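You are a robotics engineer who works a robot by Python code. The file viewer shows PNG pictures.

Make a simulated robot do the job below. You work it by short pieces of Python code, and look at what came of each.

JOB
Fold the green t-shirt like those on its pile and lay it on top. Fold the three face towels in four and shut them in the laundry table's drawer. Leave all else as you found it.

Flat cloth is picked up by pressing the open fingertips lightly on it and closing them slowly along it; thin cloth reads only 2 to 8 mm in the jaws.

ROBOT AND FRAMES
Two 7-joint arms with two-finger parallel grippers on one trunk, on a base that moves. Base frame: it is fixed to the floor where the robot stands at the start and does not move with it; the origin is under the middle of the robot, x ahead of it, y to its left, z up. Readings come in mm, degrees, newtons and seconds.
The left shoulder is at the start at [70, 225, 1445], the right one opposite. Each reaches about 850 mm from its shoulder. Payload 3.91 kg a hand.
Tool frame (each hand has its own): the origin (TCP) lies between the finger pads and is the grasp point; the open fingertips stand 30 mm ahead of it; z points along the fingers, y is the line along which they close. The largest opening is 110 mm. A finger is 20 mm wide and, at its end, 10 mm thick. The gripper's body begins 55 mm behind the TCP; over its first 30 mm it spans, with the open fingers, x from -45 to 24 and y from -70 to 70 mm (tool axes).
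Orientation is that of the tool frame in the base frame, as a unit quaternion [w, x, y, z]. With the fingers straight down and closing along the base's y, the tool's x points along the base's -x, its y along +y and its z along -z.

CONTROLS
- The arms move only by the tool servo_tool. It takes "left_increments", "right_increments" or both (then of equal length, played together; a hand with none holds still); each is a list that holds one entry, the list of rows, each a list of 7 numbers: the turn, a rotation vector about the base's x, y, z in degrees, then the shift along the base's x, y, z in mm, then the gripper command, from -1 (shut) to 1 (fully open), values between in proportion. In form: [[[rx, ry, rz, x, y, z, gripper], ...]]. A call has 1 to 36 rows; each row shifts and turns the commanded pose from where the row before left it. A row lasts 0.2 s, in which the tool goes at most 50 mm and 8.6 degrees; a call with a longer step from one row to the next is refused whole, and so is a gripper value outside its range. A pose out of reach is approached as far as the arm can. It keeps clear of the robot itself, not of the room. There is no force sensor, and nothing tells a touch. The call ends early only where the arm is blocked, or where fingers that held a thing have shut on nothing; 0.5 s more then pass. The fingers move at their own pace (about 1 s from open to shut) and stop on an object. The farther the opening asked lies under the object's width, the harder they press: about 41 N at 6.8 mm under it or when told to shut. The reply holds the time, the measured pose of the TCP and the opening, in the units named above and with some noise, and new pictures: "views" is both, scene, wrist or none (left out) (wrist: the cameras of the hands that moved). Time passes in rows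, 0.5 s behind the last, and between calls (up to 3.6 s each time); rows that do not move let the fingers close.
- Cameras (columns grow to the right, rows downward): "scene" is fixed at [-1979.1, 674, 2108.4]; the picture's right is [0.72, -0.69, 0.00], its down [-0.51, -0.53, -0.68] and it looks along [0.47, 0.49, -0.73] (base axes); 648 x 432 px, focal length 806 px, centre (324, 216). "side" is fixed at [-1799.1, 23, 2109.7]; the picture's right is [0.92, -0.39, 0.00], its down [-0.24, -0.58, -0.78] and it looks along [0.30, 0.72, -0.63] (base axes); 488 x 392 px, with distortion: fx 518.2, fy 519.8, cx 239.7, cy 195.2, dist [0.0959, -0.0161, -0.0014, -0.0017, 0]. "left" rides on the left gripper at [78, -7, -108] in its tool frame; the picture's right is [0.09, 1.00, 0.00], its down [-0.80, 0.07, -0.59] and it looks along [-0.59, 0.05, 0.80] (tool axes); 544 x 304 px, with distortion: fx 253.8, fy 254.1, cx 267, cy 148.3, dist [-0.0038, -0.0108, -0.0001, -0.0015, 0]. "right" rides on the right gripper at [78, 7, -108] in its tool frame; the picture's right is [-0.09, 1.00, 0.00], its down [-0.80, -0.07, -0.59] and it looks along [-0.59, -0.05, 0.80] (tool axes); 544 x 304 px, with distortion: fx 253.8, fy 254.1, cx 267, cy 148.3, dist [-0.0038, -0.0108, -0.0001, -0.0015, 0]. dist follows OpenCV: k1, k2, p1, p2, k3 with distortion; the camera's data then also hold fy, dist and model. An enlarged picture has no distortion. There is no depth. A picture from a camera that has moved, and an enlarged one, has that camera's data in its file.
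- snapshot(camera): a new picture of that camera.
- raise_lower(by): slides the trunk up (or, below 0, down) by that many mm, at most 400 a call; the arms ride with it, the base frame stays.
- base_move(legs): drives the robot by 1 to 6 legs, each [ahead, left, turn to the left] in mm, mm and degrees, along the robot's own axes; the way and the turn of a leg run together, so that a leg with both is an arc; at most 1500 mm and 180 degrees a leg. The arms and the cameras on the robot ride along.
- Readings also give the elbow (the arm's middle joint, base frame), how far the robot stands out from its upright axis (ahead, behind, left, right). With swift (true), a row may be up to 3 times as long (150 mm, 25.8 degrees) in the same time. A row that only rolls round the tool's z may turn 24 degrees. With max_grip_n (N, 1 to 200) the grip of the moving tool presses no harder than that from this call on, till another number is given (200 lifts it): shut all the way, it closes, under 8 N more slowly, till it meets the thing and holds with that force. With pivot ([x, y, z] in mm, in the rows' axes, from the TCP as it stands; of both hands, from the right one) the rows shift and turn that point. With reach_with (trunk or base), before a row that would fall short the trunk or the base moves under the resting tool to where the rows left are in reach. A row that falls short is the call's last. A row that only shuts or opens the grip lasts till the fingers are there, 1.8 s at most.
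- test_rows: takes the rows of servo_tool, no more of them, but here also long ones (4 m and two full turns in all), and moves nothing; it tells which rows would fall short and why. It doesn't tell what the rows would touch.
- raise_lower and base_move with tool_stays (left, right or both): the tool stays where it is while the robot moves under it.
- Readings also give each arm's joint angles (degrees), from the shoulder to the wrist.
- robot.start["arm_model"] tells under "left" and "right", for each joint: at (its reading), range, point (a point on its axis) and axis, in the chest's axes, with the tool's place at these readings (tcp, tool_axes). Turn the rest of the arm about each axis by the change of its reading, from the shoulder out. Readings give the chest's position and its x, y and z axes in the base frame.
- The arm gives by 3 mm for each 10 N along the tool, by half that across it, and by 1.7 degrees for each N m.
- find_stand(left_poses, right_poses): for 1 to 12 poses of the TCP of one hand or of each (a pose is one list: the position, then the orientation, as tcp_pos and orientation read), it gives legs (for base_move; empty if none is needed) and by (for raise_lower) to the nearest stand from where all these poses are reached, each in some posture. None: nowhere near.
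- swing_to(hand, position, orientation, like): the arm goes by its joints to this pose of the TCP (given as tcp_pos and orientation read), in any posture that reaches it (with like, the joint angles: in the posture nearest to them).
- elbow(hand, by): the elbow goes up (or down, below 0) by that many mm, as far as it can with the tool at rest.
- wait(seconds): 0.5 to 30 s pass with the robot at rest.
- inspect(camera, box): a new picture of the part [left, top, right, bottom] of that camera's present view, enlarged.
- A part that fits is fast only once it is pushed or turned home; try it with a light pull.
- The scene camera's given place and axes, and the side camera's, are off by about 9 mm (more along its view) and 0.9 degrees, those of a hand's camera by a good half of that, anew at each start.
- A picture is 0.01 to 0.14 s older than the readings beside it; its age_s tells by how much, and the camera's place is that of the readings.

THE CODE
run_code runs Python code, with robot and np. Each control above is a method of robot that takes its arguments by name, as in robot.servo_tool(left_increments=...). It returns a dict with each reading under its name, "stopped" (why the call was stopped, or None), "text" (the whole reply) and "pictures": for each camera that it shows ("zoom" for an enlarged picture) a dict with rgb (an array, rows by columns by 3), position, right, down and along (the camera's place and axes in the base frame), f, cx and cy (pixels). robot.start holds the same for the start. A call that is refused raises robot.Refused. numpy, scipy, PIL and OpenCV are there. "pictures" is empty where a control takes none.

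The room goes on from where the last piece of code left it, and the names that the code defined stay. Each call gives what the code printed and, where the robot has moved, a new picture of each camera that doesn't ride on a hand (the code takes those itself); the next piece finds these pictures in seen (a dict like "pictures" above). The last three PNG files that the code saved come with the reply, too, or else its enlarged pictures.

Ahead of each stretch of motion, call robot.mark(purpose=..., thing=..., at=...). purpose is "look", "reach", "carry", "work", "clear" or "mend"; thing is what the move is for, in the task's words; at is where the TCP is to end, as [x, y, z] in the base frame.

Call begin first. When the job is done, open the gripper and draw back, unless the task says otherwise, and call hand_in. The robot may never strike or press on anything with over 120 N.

Request:
begin()

```text
The code runs in /workdir/runs/start0.
time: 0.0
left_tcp_pos: [454.4, 298.0, 958.9]
left_orientation: [0.0, 0.0, 1.0, 0.0]
left_finger_gap: 110.0
left_joint angles: [1.6, -0.2, 12.5, 92.4, -7.1, -93.8, -5.4]
left_elbow: [98.0, 229.0, 1146.0]
right_tcp_pos: [370.1, -60.6, 901.1]
right_orientation: [-0.001, -0.001, 1.0, 0.0]
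right_finger_gap: 110.0
right_joint angles: [-6.2, 3.4, -28.8, 91.9, 0.9, -84.7, 28.0]
right_elbow: [55.0, -233.0, 1145.1]
trunk travel left (down, up): [-940.0, 0.0]
robot x, y, heading: [-0.7, 1.0, 0.0]
stands out: [500.0, 260.0, 370.0, 300.0]
chest position: [3.8, 0.9, 1444.8]
chest axes: [[1.0, 0.0, -0.0027], [0.0, 1.0, -0.0006], [0.0027, 0.0006, 1.0]]
at 0 s; pictures: scene, side
```

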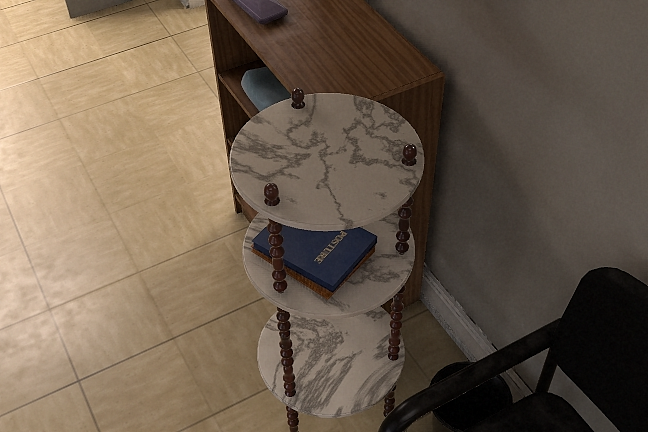

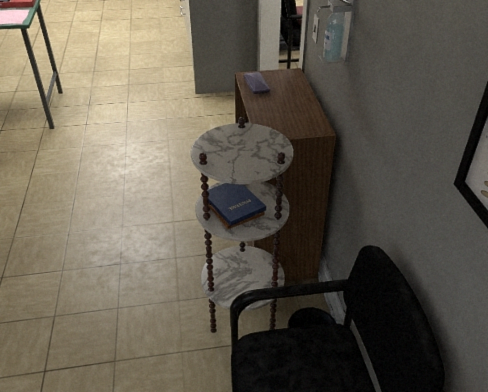

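```python
import json
from PIL import Image
def show(d,name):
    Image.fromarray(d['rgb']).save(name)
for k,v in robot.start.items():
    if k not in('pictures','text'): print(k, v)
for k,v in robot.start['pictures'].items():
    print(k,{a:b for a,b in v.items() if a!='rgb'})
for c in ['left','right']:
    r=robot.snapshot(camera=c)
    print(r['text'])
    for k,v in r['pictures'].items():
        print(k,{a:b for a,b in v.items() if a!='rgb'}); show(v,c+'.png')
```

```text
stopped None
time 0.0
left_tcp_pos [454.4, 298.0, 958.9]
left_orientation [0.0, 0.0, 1.0, 0.0]
left_finger_gap 110.0
left_joint angles [1.6, -0.2, 12.5, 92.4, -7.1, -93.8, -5.4]
left_elbow [98.0, 229.0, 1146.0]
right_tcp_pos [370.1, -60.6, 901.1]
right_orientation [-0.001, -0.001, 1.0, 0.0]
right_finger_gap 110.0
right_joint angles [-6.2, 3.4, -28.8, 91.9, 0.9, -84.7, 28.0]
right_elbow [55.0, -233.0, 1145.1]
trunk travel left (down, up) [-940.0, 0.0]
robot x, y, heading [-0.7, 1.0, 0.0]
stands out [500.0, 260.0, 370.0, 300.0]
chest position [3.8, 0.9, 1444.8]
chest axes [[1.0, 0.0, -0.0027], [0.0, 1.0, -0.0006], [0.0027, 0.0006, 1.0]]
arm_model {'left': {'at': [1.61, -0.15, 12.5, 92.4, -7.09, -93.85, -5.41], 'range': [[-66.0, 170.0], [-23.0, 147.0], [-147.0, 147.0], [2.0, 144.0], [-84.0, 84.0], [-115.0, 115.0], [-172.0, 172.0]], 'point': [[66.1, 154.1, 0.5], [66.1, 224.1, 0.5], [68.9, 223.9, -89.4], [94.9, 227.8, -298.8], [373.9, 289.6, -298.3], [448.3, 296.7, -292.9], [448.6, 296.7, -347.9]], 'axis': [[0.0, -1.0, -0.0006], [0.9995, 0.0, 0.0308], [-0.0308, 0.002, 0.9995], [0.2163, -0.9763, 0.0087], [-0.0716, -0.007, 0.9974], [0.0944, -0.9955, -0.0002], [-0.0048, -0.0007, 1.0]], 'slides': [False, False, False, False, False, False, False], 'tcp': [449.2, 296.8, -482.9], 'tool_axes': [[-1.0, -0.0001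, -0.0048], [-0.0001, 1.0, 0.0007], [0.0048, 0.0007, -1.0]]}, 'right': {'at': [-6.22, 3.38, -28.81, 91.87, 0.91, -84.72, 28.0], 'range': [[-66.0, 170.0], [-23.0, 147.0], [-147.0, 147.0], [2.0, 144.0], [-84.0, 84.0], [-115.0, 115.0], [-172.0, 172.0]], 'point': [[66.2, -155.9, 0.3], [66.2, -225.9, 0.2], [56.6, -231.1, -89.1], [51.8, -233.8, -300.0], [298.6, -97.0, -345.0], [364.5, -61.9, -351.6], [364.8, -61.8, -406.6]], 'axis': [[0.0, -1.0, -0.0006], [-0.9944, -0.0001, 0.1058], [-0.1056, -0.0583, -0.9927], [0.4846, -0.8747, -0.0002], [-0.0771, -0.0425, -0.9961], [0.4708, -0.8823, 0.0012], [0.0041, 0.0009, -1.0]], 'slides': [False, False, False, False, False, False, False], 'tcp': [365.3, -61.7, -541.6], 'tool_axes': [[-1.0, -0.0015, -0.0041], [-0.0015, 1.0, 0.0009], [0.0041, 0.0009, -1.0]]}}
scene {'position': array([-1979.1,   674. ,  2108.4]), 'right': array([ 0.7192, -0.6948,  0.    ]), 'down': array([-0.5075, -0.5253, -0.6831]), 'along': array([ 0.4746,  0.4913, -0.7303]), 'f': 806.1, 'cx': 324.0, 'cy': 216.0, 'age_s': 0.033}
right {'position': array([ 292.5,  -53.2, 1008.8]), 'right': array([0.088 , 0.9962, 0.0012]), 'down': array([ 0.8001, -0.0714,  0.5956]), 'along': array([ 0.5934, -0.0514, -0.8033]), 'f': 253.8, 'cx': 267.0, 'cy': 148.3, 'fy': 254.1, 'dist': array([-0.0038, -0.0108, -0.0001, -0.0015,  0.    ]), 'model': 'radial', 'age_s': 0.027}
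left {'position': array([ 377.1,  291.4, 1067. ]), 'right': array([-8.660e-02,  9.962e-01,  6.000e-04]), 'down': array([0.7998, 0.0692, 0.5962]), 'along': array([ 0.594 ,  0.0521, -0.8028]), 'f': 253.8, 'cx': 267.0, 'cy': 148.3, 'fy': 254.1, 'dist': array([-0.0038, -0.0108, -0.0001, -0.0015,  0.    ]), 'model': 'radial', 'age_s': 0.028}
side {'position': array([-1799.1,    23. ,  2109.7]), 'right': array([ 0.9214, -0.3887,  0.    ]), 'down': array([-0.2441, -0.5786, -0.7782]), 'along': array([ 0.3025,  0.717 , -0.628 ]), 'f': 518.2, 'cx': 239.7, 'cy': 195.2, 'fy': 519.8, 'dist': array([ 0.0959, -0.0161, -0.0014, -0.0017,  0.    ]), 'model': 'radial', 'age_s': 0.078}
taken
left {'position': array([ 377.1,  291.4, 1067. ]), 'right': array([-8.660e-02,  9.962e-01,  6.000e-04]), 'down': array([0.7998, 0.0692, 0.5962]), 'along': array([ 0.594 ,  0.0521, -0.8028]), 'f': 253.8, 'cx': 267.0, 'cy': 148.3, 'fy': 254.1, 'dist': array([-0.0038, -0.0108, -0.0001, -0.0015,  0.    ]), 'model': 'radial', 'age_s': 0.028}
taken
right {'position': array([ 292.5,  -53.2, 1008.8]), 'right': array([0.088 , 0.9962, 0.0012]), 'down': array([ 0.8001, -0.0714,  0.5956]), 'along': array([ 0.5934, -0.0514, -0.8033]), 'f': 253.8, 'cx': 267.0, 'cy': 148.3, 'fy': 254.1, 'dist': array([-0.0038, -0.0108, -0.0001, -0.0015,  0.    ]), 'model': 'radial', 'age_s': 0.027}
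at 0 s; pictures: left.png, right.png
```

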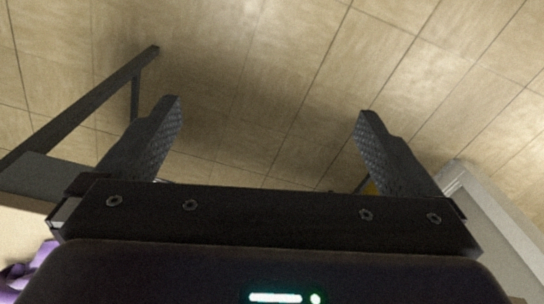

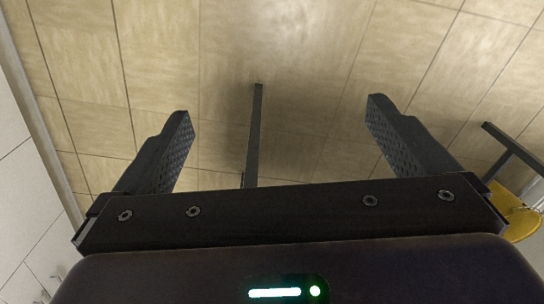

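```python
r=robot.inspect(camera='side',box=[0,0,160,130]); show(r['pictures']['zoom'],'a.png')
r=robot.inspect(camera='left',box=[0,130,200,304]); show(r['pictures']['zoom'],'b.png')
r=robot.inspect(camera='right',box=[380,90,544,304]); show(r['pictures']['zoom'],'c.png')
print({a:b for a,b in r['pictures']['zoom'].items() if a!='rgb'}, r['pictures']['zoom']['rgb'].shape)
```

```text
{'position': array([ 292.5,  -53.2, 1008.8]), 'right': array([0.088 , 0.9962, 0.0012]), 'down': array([ 0.8001, -0.0714,  0.5956]), 'along': array([ 0.5934, -0.0514, -0.8033]), 'f': 351.0, 'cx': 139.8, 'cy': 82.6, 'age_s': 0.027} (307, 544, 3)
at 0 s; pictures: a.png, b.png, c.png
```

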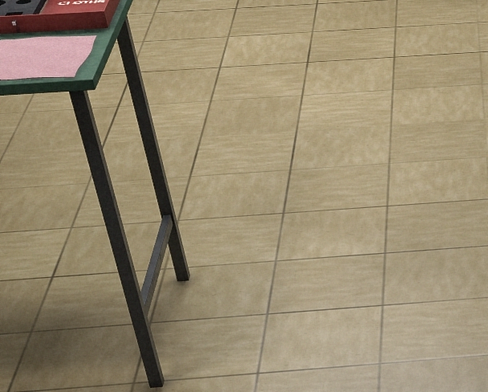

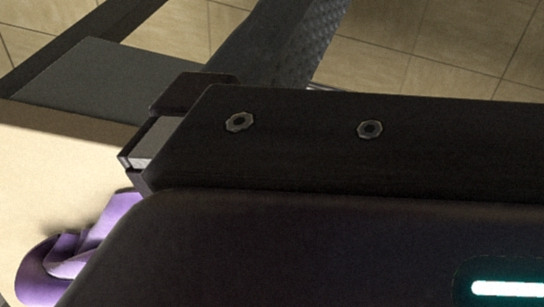

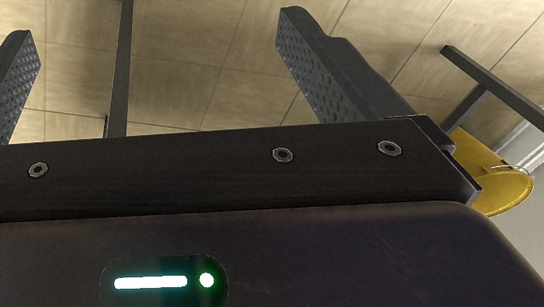

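```python
lib = r'''
import numpy as np, cv2
from PIL import Image, ImageDraw
from scipy.spatial.transform import Rotation as Rot, Slerp
S={}
def upd(r):
    for k,v in r.items():
        if k not in ('pictures','text'): S[k]=v
    return r
def q2R(q): return Rot.from_quat([q[1],q[2],q[3],q[0]])
def R2q(R):
    q=R.as_quat(); return [float(q[3]),float(q[0]),float(q[1]),float(q[2])]
DOWN=q2R([0,0,1,0])
def ori(yaw=0,pitch=0,roll=0):
    # yaw about base z; pitch>0: fingers lean forward (away, along the yawed x); roll>0: fingers lean to the left
    return Rot.from_euler('z',yaw,degrees=True)*Rot.from_euler('x',roll,degrees=True)*Rot.from_euler('y',-pitch,degrees=True)*DOWN
def pose(h): return np.array(S[h+'_tcp_pos'],float), q2R(S[h+'_orientation'])
G={'left':1.0,'right':1.0}
def gap2g(mm): return float(np.clip(mm/55.0-1,-1,1))
def show(d,name,rot=False,scale=1):
    im=Image.fromarray(d['rgb'] if isinstance(d,dict) else d)
    if rot: im=im.rotate(180)
    if scale!=1: im=im.resize((int(im.width*scale),int(im.height*scale)),Image.LANCZOS)
    im.save(name)
def ray(c,u,v):
    fy=c.get('fy',c['f'])
    if c.get('dist') is not None:
        K=np.array([[c['f'],0,c['cx']],[0,fy,c['cy']],[0,0,1.]])
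        x,y=cv2.undistortPoints(np.array([[[u,v]]],float),K,np.array(c['dist'],float))[0,0]
    else: x,y=(u-c['cx'])/c['f'],(v-c['cy'])/fy
    d=c['along']+x*c['right']+y*c['down']
    return np.array(c['position'],float),d/np.linalg.norm(d)
def onz(c,u,v,z):
    p,d=ray(c,u,v); return p+d*(z-p[2])/d[2]
def proj(c,P):
    P=np.asarray(P,float); d=P-c['position']
    zz=d@c['along']; x=d@c['right']/zz; y=d@c['down']/zz
    if c.get('dist') is not None:
        k1,k2,p1,p2,k3=c['dist']; r2=x*x+y*y; k=1+k1*r2+k2*r2*r2+k3*r2**3
        x,y=x*k+2*p1*x*y+p2*(r2+2*x*x), y*k+p1*(r2+2*y*y)+2*p2*x*y
    return np.stack([c['cx']+c['f']*x,c['cy']+c.get('fy',c['f'])*y,zz],-1)
def tri(*obs):
    A=np.zeros((3,3));b=np.zeros(3);rs=[]
    for c,u,v in obs:
        p,d=ray(c,u,v);M=np.eye(3)-np.outer(d,d);A+=M;b+=M@p;rs.append((p,M))
    X=np.linalg.solve(A,b)
    return X.round(1),[round(float(np.linalg.norm(M@(X-p))),1) for p,M in rs]
def brief():
    for h in('left','right'):
        p,R=pose(h); print(h,p,'z',R.apply([0,0,1]).round(2),'y',R.apply([0,1,0]).round(2),'gap',S[h+'_finger_gap'],'J',S[h+'_joint angles'],'elb',S[h+'_elbow'])
    print('t',S['time'],'base',S['robot x, y, heading'],'chest',S['chest position'],'stopped',S.get('stopped'))
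'''
open('lib.py','w').write(lib); exec(lib)
upd(robot.start)
def seg_rows(p0,R0,p1,R1,g0,g1,n):
    dr=(R1*R0.inv()).as_rotvec(degrees=True)/n; dp=(np.array(p1)-p0)/n
    return [[*map(float,dr),*map(float,dp),float(g0+(g1-g0)*(i+1)/n)] for i in range(n)]
pl,Rl=pose('left'); pr,Rr=pose('right')
L=seg_rows(pl,Rl,[480,400,1300],ori(0,22),1,1,9)
Rr_=seg_rows(pr,Rr,[440,-20,1270],ori(15,24),1,1,9)
print(robot.test_rows(left_increments=[L],right_increments=[Rr_])['text'])
```

```text
left hand would fall short: row 2, 3, 4, 5, 6, 7, 8, 9 (row 2: the arm would meet the robot's body; short by 9.0 mm and 1.0 degrees; another posture of the arm reaches the last pose; with reach_with the robot looks for a place from which the rows are in reach)
at 0 s; pictures: scene, side
```

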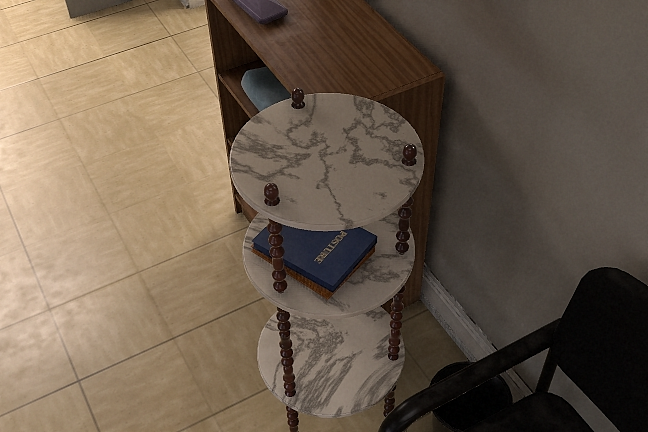

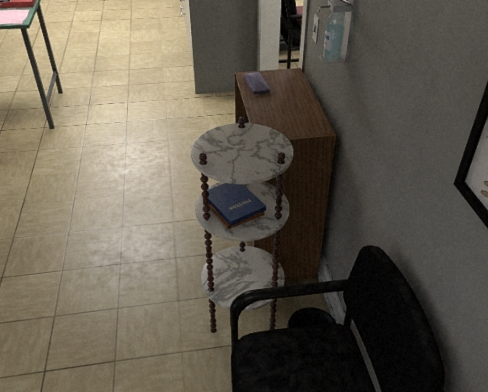

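```python
for p,o in [([480,400,1250],ori(0,30)),([520,380,1250],ori(0,30)),([540,350,1280],ori(0,35)),([520,320,1220],ori(0,30)),([560,400,1250],ori(0,28))]:
    L=seg_rows(pl,Rl,p,o,1,1,9)
    r=robot.test_rows(left_increments=[L]); print(p,r['text'])
print(r.keys())
```

```text
[480, 400, 1250] every row is in reach
[520, 380, 1250] left hand would fall short: row 6, 7, 8, 9 (row 6: the arm would meet the robot's body; short by 33.0 mm and 3.0 degrees; another posture of the arm reaches the last pose; with reach_with the robot looks for a place from which the rows are in reach)
[540, 350, 1280] left hand would fall short: row 5, 6, 7, 8, 9 (row 5: the arm would meet the robot's body; short by 34.0 mm and 4.0 degrees; another posture of the arm reaches the last pose; with reach_with the robot looks for a place from which the rows are in reach)
[520, 320, 1220] left hand would fall short: row 5, 6, 7, 8, 9 (row 5: the arm would meet the robot's body; short by 5.0 mm and 1.0 degrees; another posture of the arm reaches the last pose; with reach_with the robot looks for a place from which the rows are in reach)
[560, 400, 1250] every row is in reach
dict_keys(['stopped', 'text', 'every row is in reach', 'pictures'])
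at 0 s; pictures: scene, side
```

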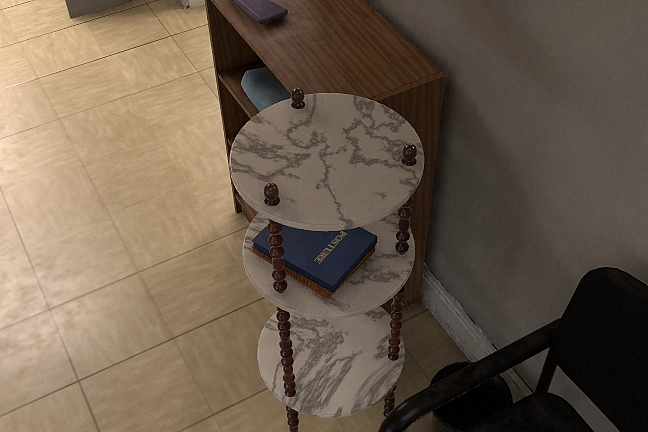

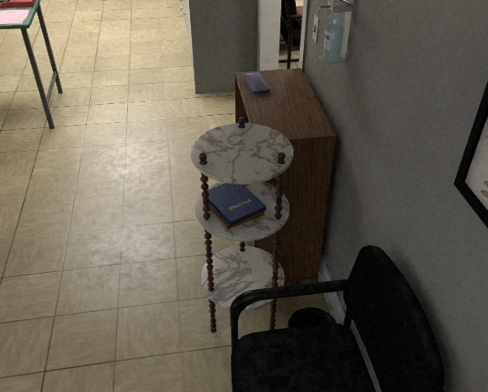

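```python
L=seg_rows(pl,Rl,[560,400,1250],ori(0,28),1,1,9)
Rr_=seg_rows(pr,Rr,[460,-20,1250],ori(10,28),1,1,9)
t=robot.test_rows(left_increments=[L],right_increments=[Rr_])['text']; print(t)
if 'every row' in t:
    robot.mark(purpose='look',thing='laundry table',at=[560,400,1250])
    r=upd(robot.servo_tool(left_increments=[L],right_increments=[Rr_],views='wrist'))
    brief()
    cL1=r['pictures']['left']; cR1=r['pictures']['right']
    show(cL1,'a.png',True,2); show(cR1,'b.png',True,2)
```

```text
every row is in reach
left [ 558.9  398.7 1250.2] z [ 0.47 -0.   -0.88] y [0. 1. 0.] gap 110.0 J [27.3, 11.1, 14.3, 104.6, 34.3, -109.7, -47.3] elb [222.0, 288.0, 1193.0]
right [ 459.5  -20.5 1251. ] z [ 0.46  0.09 -0.88] y [-0.18  0.98  0.  ] gap 110.0 J [102.6, 24.0, -92.7, 117.2, -83.3, -16.6, 173.0] elb [346.0, -329.0, 1505.0]
t 6.2 base [-0.7, 1.0, 0.0] chest [5.9, 1.2, 1444.7] stopped None
at 6 s; pictures: scene, side, a.png, b.png
```

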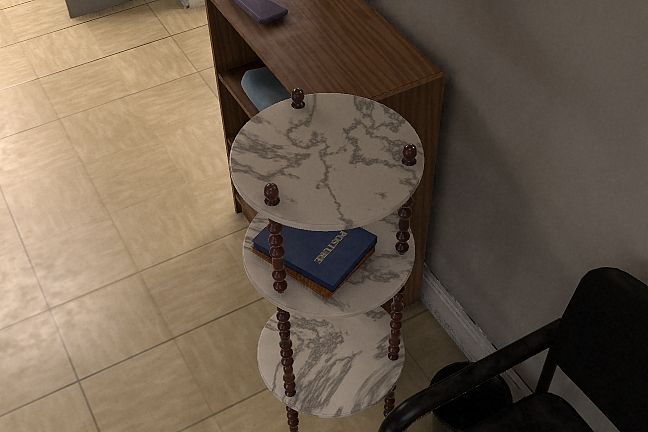

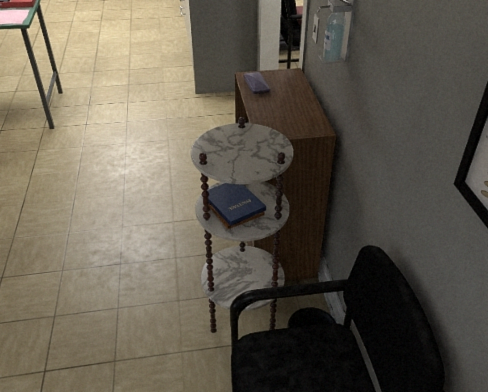

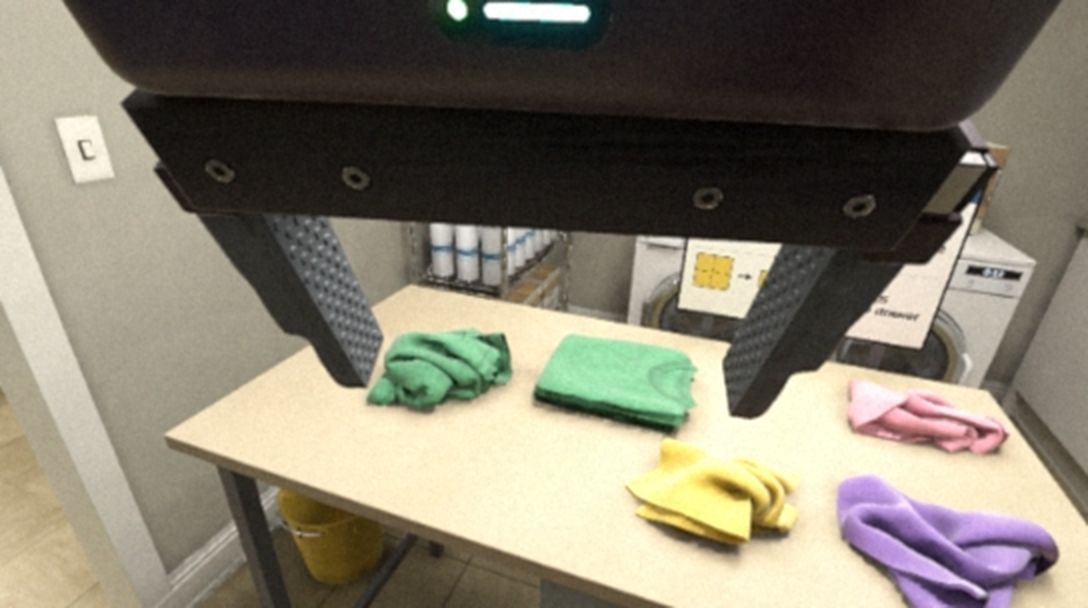

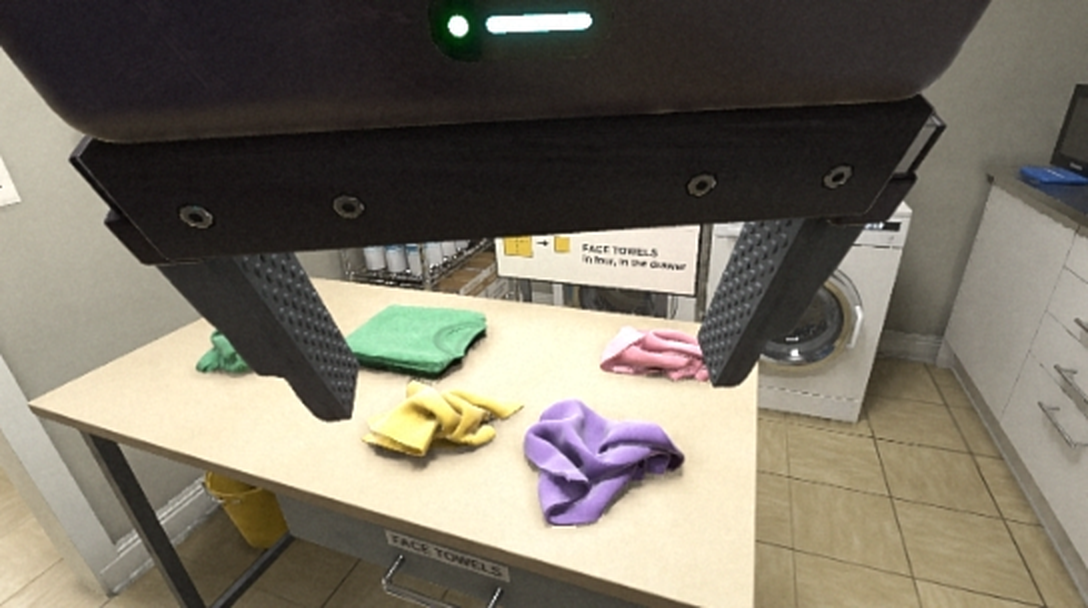

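```python
def zoom(cam,box,name=None,scale=2):
    # box in the 2x rotated picture's coordinates
    l,t,r_,b=box
    bb=[544-r_/2,304-b/2,544-l/2,304-t/2]
    bb=[int(round(x)) for x in bb]
    z=robot.inspect(camera=cam,box=bb)['pictures']['zoom']
    if name: show(z,name,True,scale)
    return z
def uv(c,x,y,scale=2):
    H,W=c['rgb'].shape[:2]
    return (c, W-0.5-(x+0.5)/scale, H-0.5-(y+0.5)/scale)
zL_pile=zoom('left',[500,300,740,450],'a.png')
zR_pile=zoom('right',[310,270,530,400],'b.png')
zL_shirt=zoom('left',[330,290,560,440],'c.png')
```

```text
at 6 s; pictures: a.png, b.png, c.png
```

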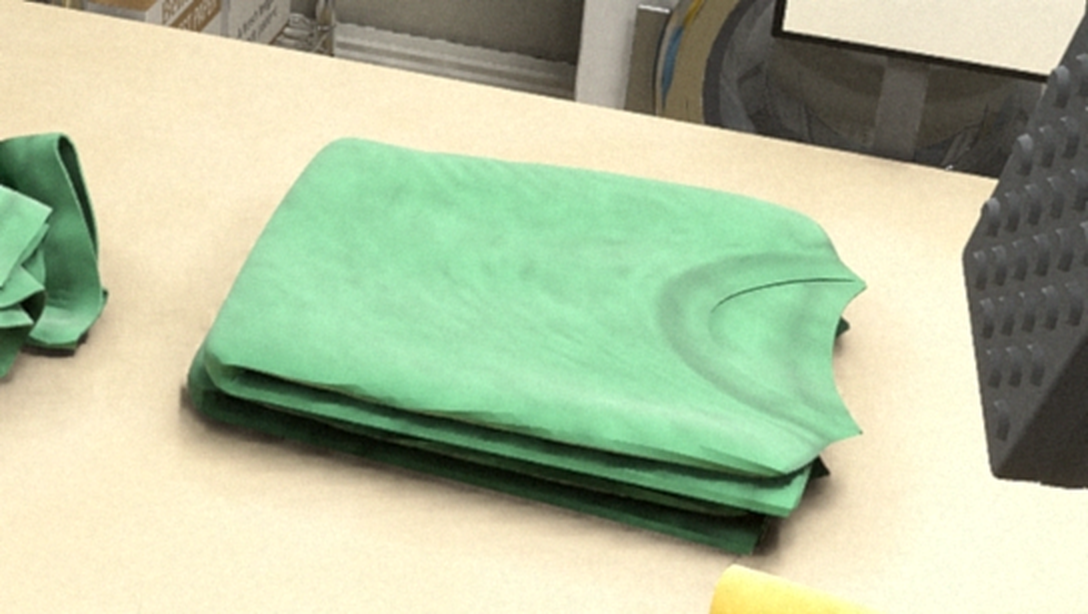

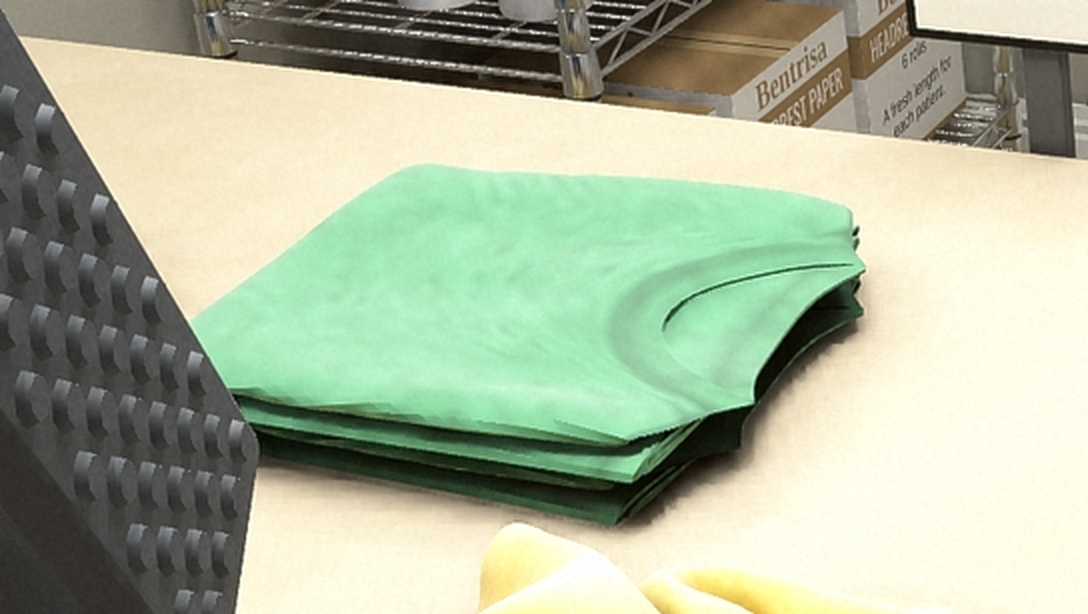

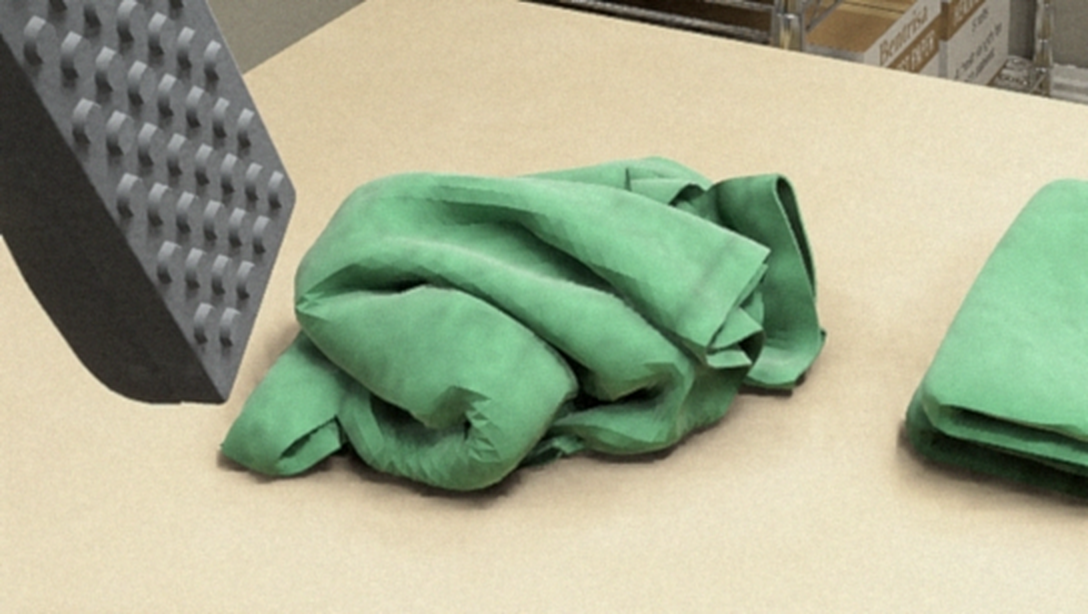

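```python
z1=zoom('left',[660,160,1020,380],'a.png')
z2=zoom('right',[470,190,740,330],'b.png')
zR_dr=zoom('right',[250,450,620,608],'c.png')
```

```text
at 6 s; pictures: a.png, b.png, c.png
```

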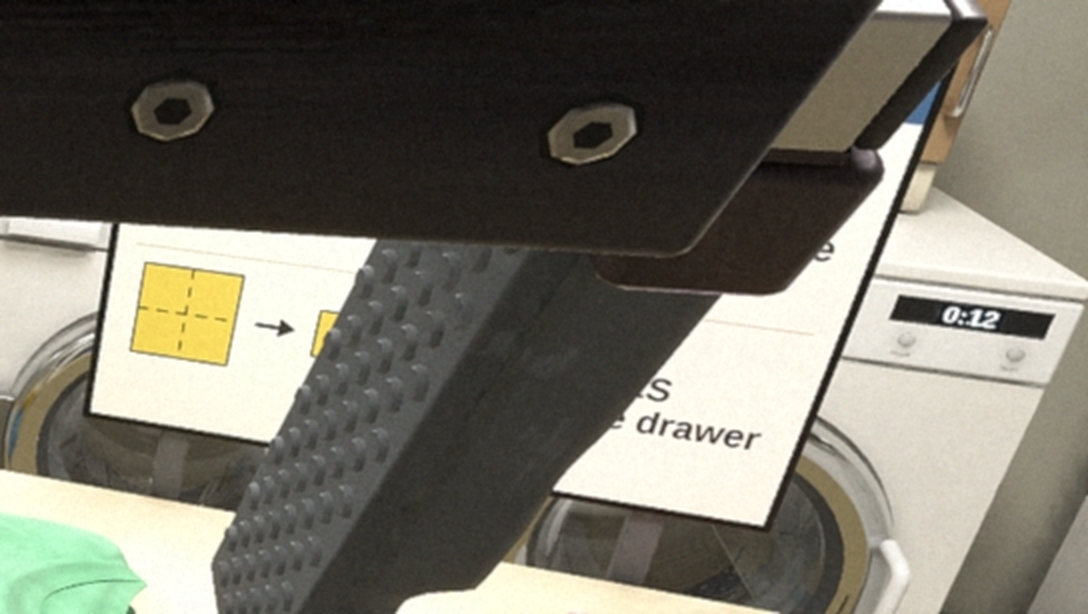

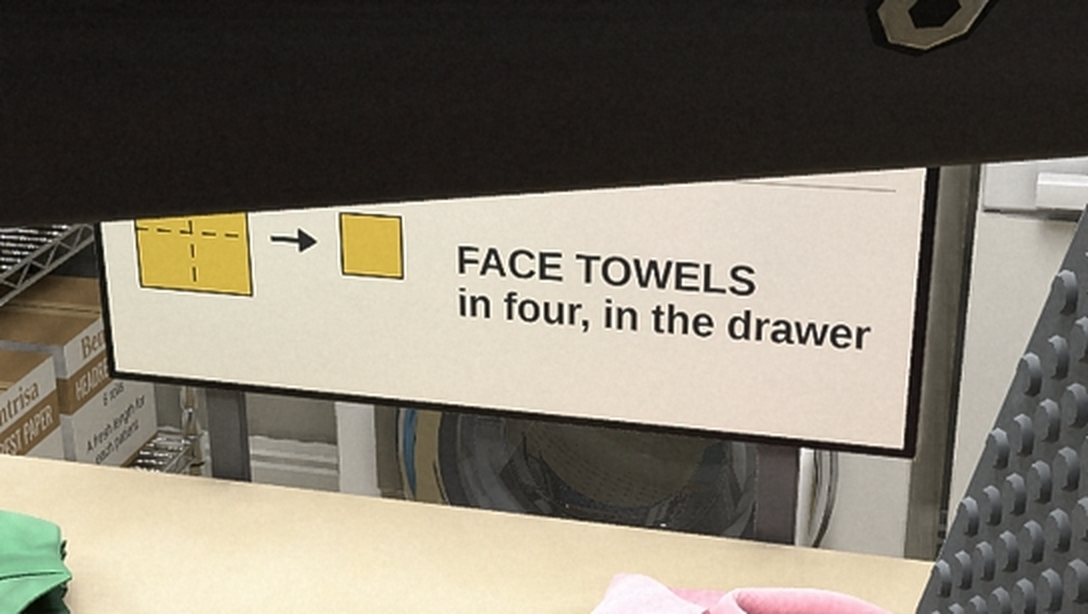

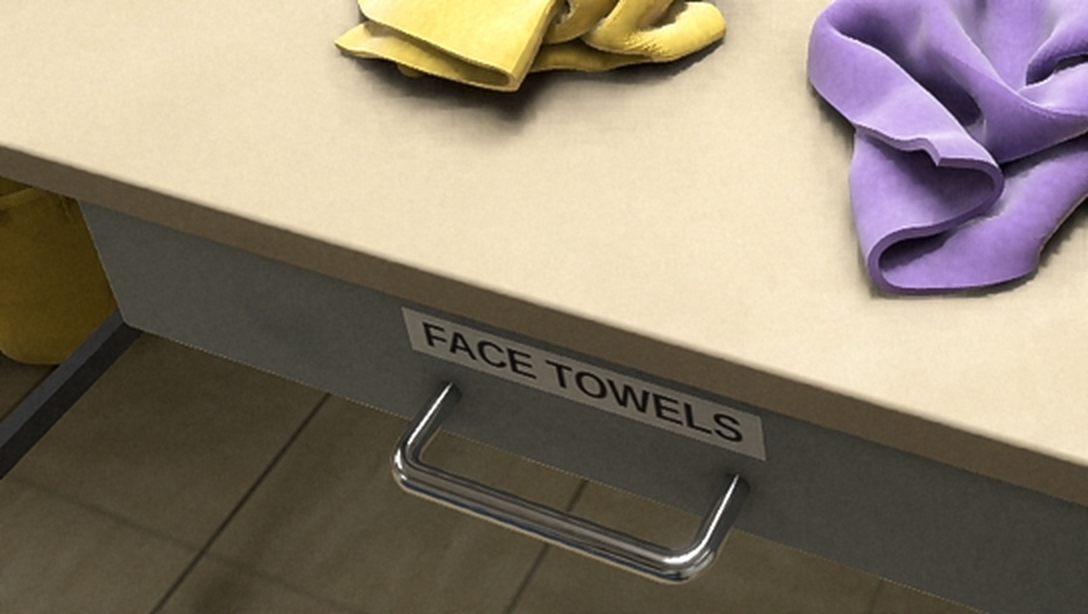

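```python
print('FL corner',tri(uv(cL1,166,437),uv(cR1,30,404)))
print('collar far',tri(uv(zL_pile,865,283),uv(zR_pile,865,268)))
print('collar near',tri(uv(zL_pile,862,433),uv(zR_pile,754,403)))
print('near shoulder',tri(uv(zL_pile,785,475),uv(zR_pile,628,443)))
print('near shoulder2',tri(uv(zL_pile,792,516),uv(zR_pile,635,482)))
print('bottom near',tri(uv(zL_pile,753,553),uv(zR_pile,615,525)))
print('far fold corner',tri(uv(zL_pile,342,139),uv(zR_pile,415,165)))
print('sign BR',tri(uv(z1,769,527),uv(z2,913,456)))
print('sign BL',tri(uv(z1,86,415),uv(z2,110,377)))
zL_y=zoom('left',[600,410,840,560],'a.png')
zR_y=zoom('right',[340,360,560,480],'b.png')
zR_p=zoom('right',[490,380,730,540],'c.png')
```

```text
FL corner (array([934.3, 929.9, 847.4]), [0.5, 0.5])
collar far (array([1167. ,  191.7,  876.6]), [1.6, 1.6])
collar near (array([1066.2,  210.7,  874.5]), [1.3, 1.3])
near shoulder (array([1027.9,  244.6,  881.2]), [0.9, 0.9])
near shoulder2 (array([1020.9,  241.6,  869.7]), [0.9, 0.9])
bottom near (array([1022.5,  252. ,  851.2]), [0.5, 0.5])
far fold corner (array([1239. ,  404.7,  887.6]), [2.1, 2.1])
sign BR (array([1244.2, -200.4,  902.2]), [1.7, 1.7])
sign BL (array([1340.7,  205.5,  905. ]), [2.6, 2.6])
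at 6 s; pictures: a.png, b.png, c.png
```

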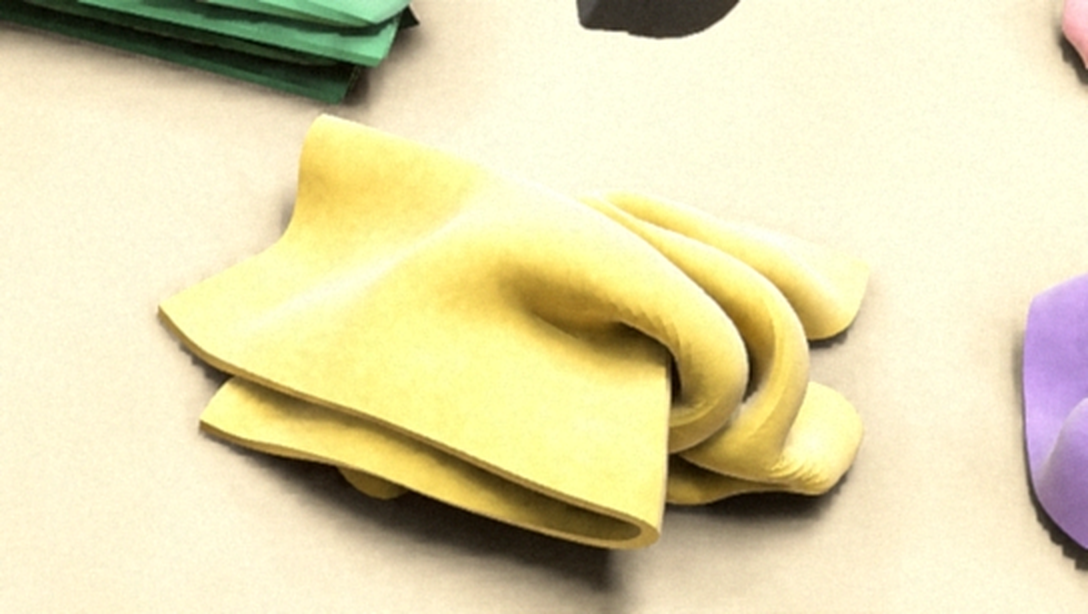

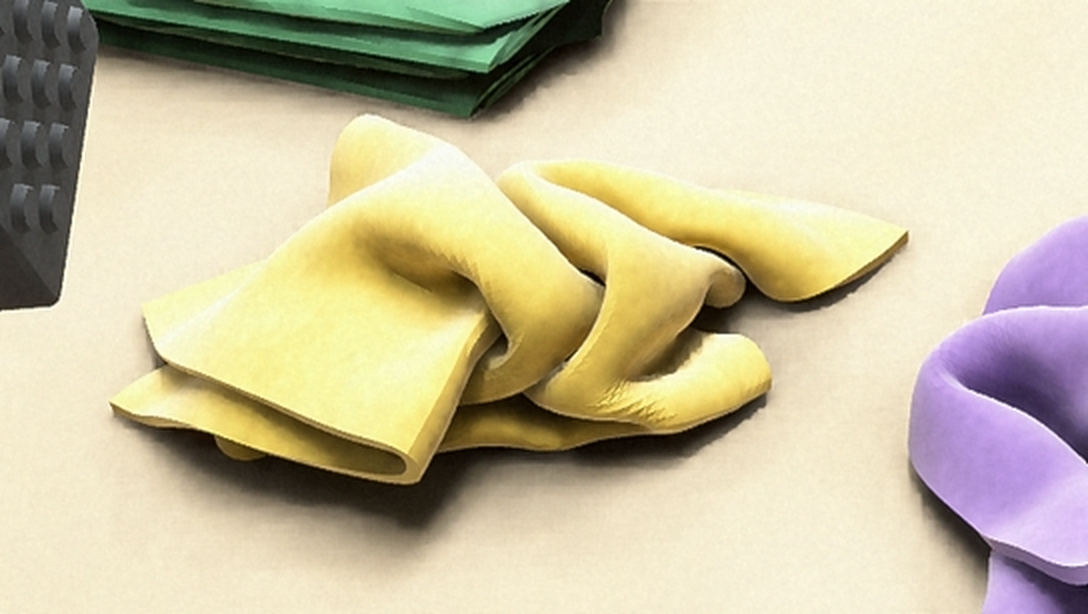

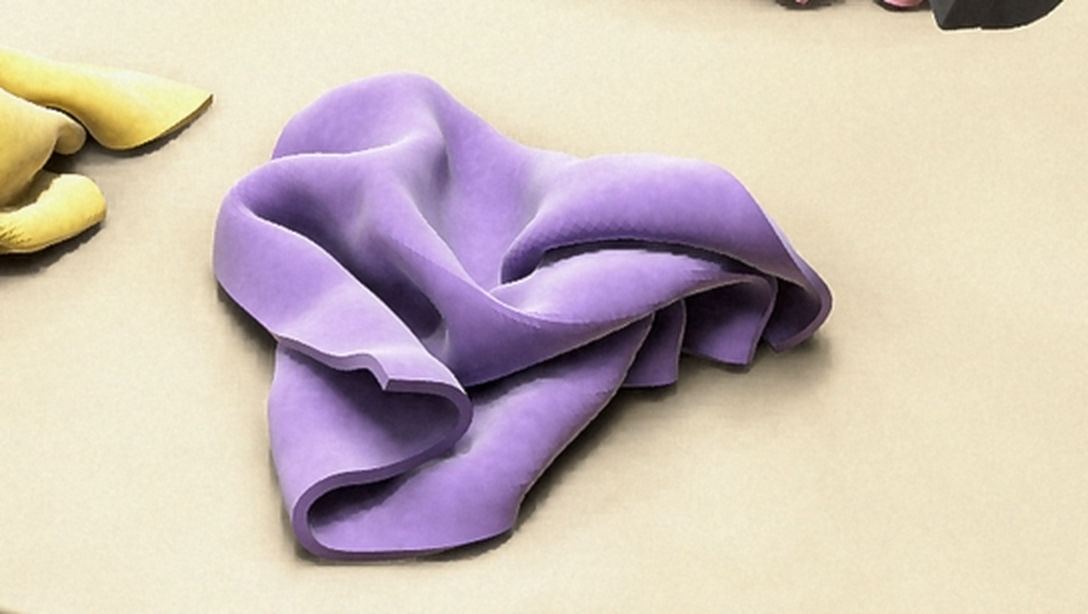

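```python
ZT=848
for n,o in [('FL',uv(cL1,166,437)),('BL',uv(cL1,414,286)),('BR',uv(cL1,990,390)),('front',uv(cL1,668,606)),('frontR',uv(cR1,640,602)),('right1',uv(cR1,758,400)),('right2',uv(cR1,755,605)),('FL r',uv(cR1,30,404)),('frontz',uv(zR_dr,0,143)),('frontz2',uv(zR_dr,1087,457)),('back',uv(z2,0,457)),('back2',uv(z2,930,563))]:
    print(n,onz(*o,ZT).round())
zL_pk=zoom('left',[820,350,1040,480],'a.png')
zR_pk=zoom('right',[570,300,750,410],'b.png')
zL_p=zoom('left',[810,450,1088,608],'c.png')
```

```text
FL [934. 929. 848.]
BL [1484.  770.  848.]
BR [1208. -312.  848.]
front [766. 288. 848.]
frontR [660. -65. 848.]
right1 [ 990. -257.  848.]
right2 [ 664. -172.  848.]
FL r [933. 928. 848.]
frontz [805. 438. 848.]
frontz2 [681. -46. 848.]
back [1370.  280.  848.]
back2 [1243. -212.  848.]
at 6 s; pictures: a.png, b.png, c.png
```

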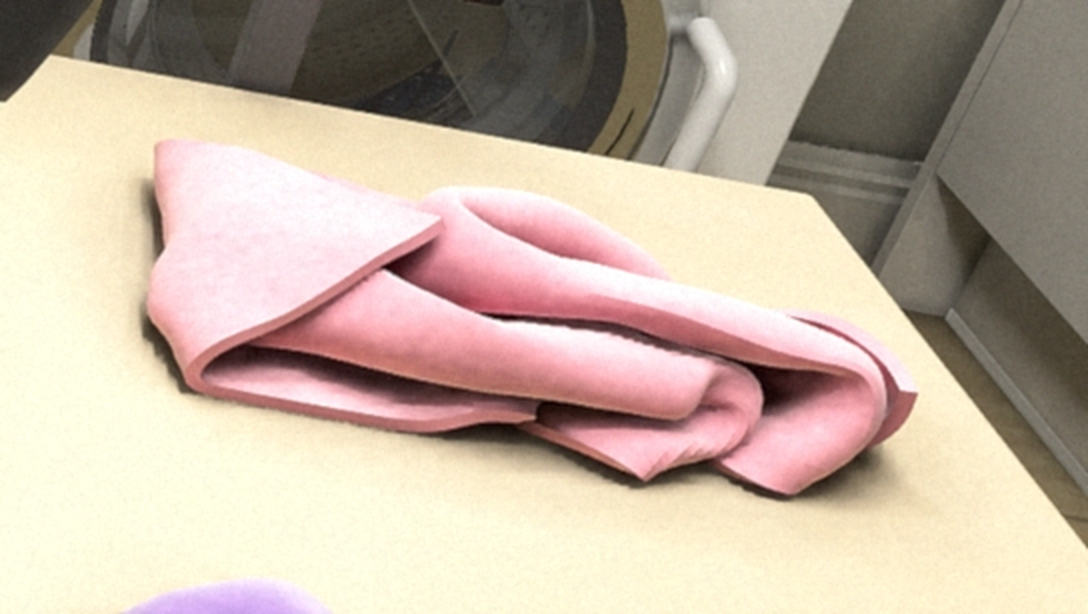

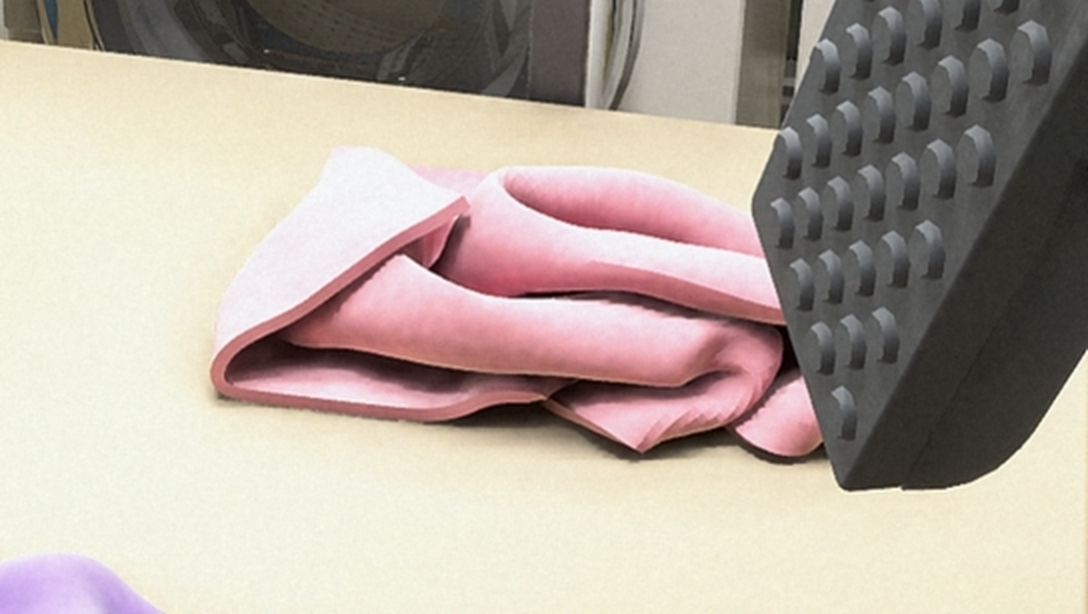

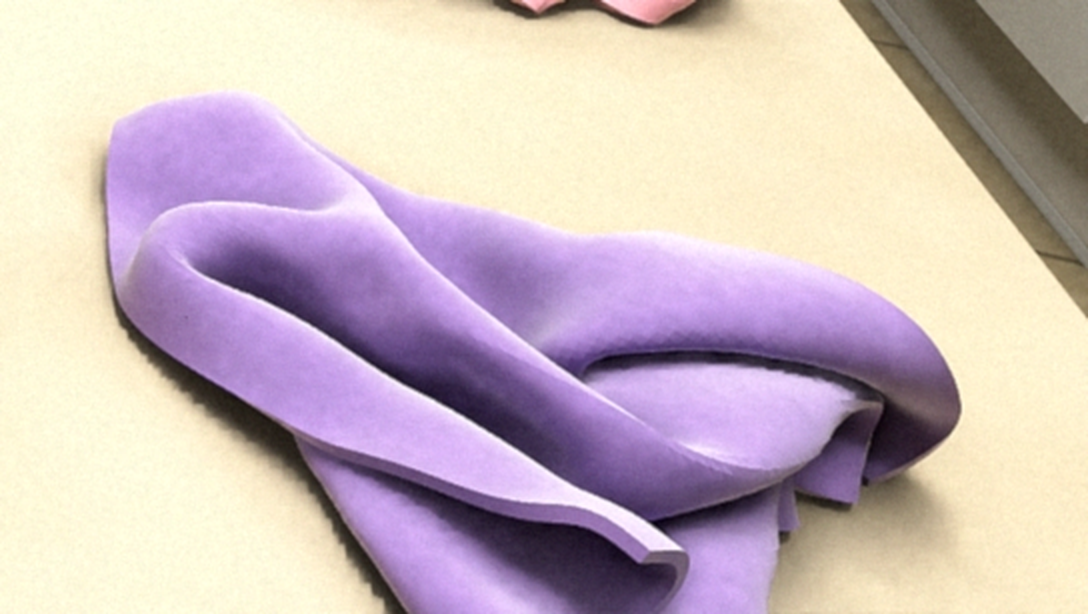

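```python
lib2=r'''
TH=-14.5
RT=Rot.from_euler('z',TH,degrees=True)
O=RT.apply([671,0,0])
def B(p): return RT.apply(np.asarray(p,float))+O      # table -> base
def T(p): return RT.inv().apply(np.asarray(p,float)-O) # base -> table
def oT(yaw=0,pitch=0,roll=0): return RT*ori(yaw,pitch,roll)
def ortho(cs,a0,a1,b0,b1,z,name,s=2.0,grid=50,pts=None):
    # top-down picture, far side up, left to the left
    W=int((b1-b0)*s);H=int((a1-a0)*s)
    bb,aa=np.meshgrid(b1-(np.arange(W)+.5)/s,a1-(np.arange(H)+.5)/s)
    P=B(np.stack([aa.ravel(),bb.ravel(),np.full(aa.size,z)],1))
    out=np.zeros((H,W,3),np.uint8)
    if isinstance(cs,dict): cs=[cs]
    for c in cs:
        q=proj(c,P); h,w=c['rgb'].shape[:2]
        u=q[:,0].reshape(H,W).astype(np.float32);v=q[:,1].reshape(H,W).astype(np.float32)
        ok=(q[:,2].reshape(H,W)>0)&(u>=0)&(u<=w-1)&(v>=0)&(v<=h-1)
        if 'mask' in c: ok&=cv2.remap(c['mask'].astype(np.uint8),u,v,cv2.INTER_NEAREST)>0
        im=cv2.remap(c['rgb'],u,v,cv2.INTER_CUBIC); out[ok]=im[ok]
    im=Image.fromarray(out); d=ImageDraw.Draw(im,'RGBA')
    if grid:
        for a in range(int(np.ceil(a0/grid))*grid,int(a1)+1,grid):
            y=(a1-a)*s; d.line([0,y,W,y],fill=(0,0,255,60)); d.text((2,y-11),str(a),fill=(255,0,0,255))
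        for b in range(int(np.ceil(b0/grid))*grid,int(b1)+1,grid):
            x=(b1-b)*s; d.line([x,0,x,H],fill=(0,0,255,60)); d.text((x+2,2),str(b),fill=(255,0,0,255))
    for p in (pts or []):
        x,y=(b1-p[1])*s,(a1-p[0])*s; d.ellipse([x-4,y-4,x+4,y+4],outline=(255,0,0,255),width=2)
    if name: im.save(name)
    return out
AM=robot.start['arm_model']
def fk(h,q,full=False):
    m=AM[h]; Rr=np.eye(3); t=np.zeros(3); pts=[];axs=[]
    for i in range(7):
        p=np.array(m['point'][i]); ax=np.array(m['axis'][i]); ax=ax/np.linalg.norm(ax)
        pts.append(Rr@p+t); axs.append(Rr@ax)
        Ri=Rot.from_rotvec(ax*np.radians(q[i]-m['at'][i])).as_matrix()
        t=t+Rr@(p-Ri@p); Rr=Rr@Ri
    P=Rr@np.array(m['tcp'])+t; A=Rr@np.array(m['tool_axes']).T
    return (P,A,np.array(pts),np.array(axs)) if full else (P,A)
def chest(): return np.array(S['chest position'],float),np.array(S['chest axes'],float).T
def ik(h,P,A,q0,it=60):
    lim=np.array(AM[h]['range']); q=np.array(q0,float); mid=lim.mean(1); hw=(lim[:,1]-lim[:,0])/2
    for k in range(it):
        p,a,pts,axs=fk(h,q,True)
        e=np.r_[(P-p)/300,Rot.from_matrix(A@a.T).as_rotvec()]
        J=np.vstack([np.cross(axs,p-pts).T/300,axs.T])
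        Ji=J.T@np.linalg.inv(J@J.T+1e-3*np.eye(6))
        x=(q-mid)/hw; g=-x**5*0.3*(k<it-12)
        dq=Ji@e+(np.eye(7)-Ji@J)@g
        dq*=min(1,0.35/max(1e-9,np.abs(dq).max()))
        q=np.clip(q+np.degrees(dq),lim[:,0],lim[:,1])
    p,a,pts,axs=fk(h,q,True)
    err=np.linalg.norm(P-p)+3*np.degrees(np.linalg.norm(Rot.from_matrix(A@a.T).as_rotvec()))
    return q,err,np.minimum(q-lim[:,0],lim[:,1]-q).min(),pts[3]
'''
open('lib2.py','w').write(lib2); exec(lib2)
cp,cA=chest()
for h in('left','right'):
    P,A=fk(h,S[h+'_joint angles']); print(cp+cA@P,pose(h)[0])
for n,o in [('wall1',uv(cL1,165,604)),('wall2',uv(cL1,275,520)),('wall3',uv(cR1,110,600)),('wall4',uv(cR1,215,535)),('door',uv(cR1,0,495)),('cab1',uv(cR1,945,375)),('cab2',uv(cR1,1060,600)),('washer',uv(cR1,860,422)),('bucket',uv(cL1,345,585))]:
    print(n,T(onz(*o,0)).round())
print('leg',T([700,-125,0]),T([973,878,0]),'robot',T([0,0,0]))
ortho([cL1],-50,650,-50,1200,850,'a.png',s=0.9)
ortho([cR1],-50,650,-50,1200,850,'b.png',s=0.9)
```

```text
[ 555.82336419  397.60204831 1252.22982226] [ 558.9  398.7 1250.2]
[ 456.44782517  -21.08486189 1252.70387855] [ 459.5  -20.5 1251. ]
wall1 [ 156. 1692.    0.]
wall2 [ 478. 1638.    0.]
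wall3 [  81. 1626.    0.]
wall4 [ 355. 1534.    0.]
door [ 208. 2497.    0.]
cab1 [2032. -876.    0.]
cab2 [ 900. -852.    0.]
washer [1568. -474.    0.]
bucket [ 373. 1288.    0.]
leg [38.00084877 54.24754779  0.        ] [  51.17401053 1093.6533722     0.        ] robot [-6.71000000e+02  3.14780451e-15  0.00000000e+00]
at 6 s; pictures: a.png, b.png
```

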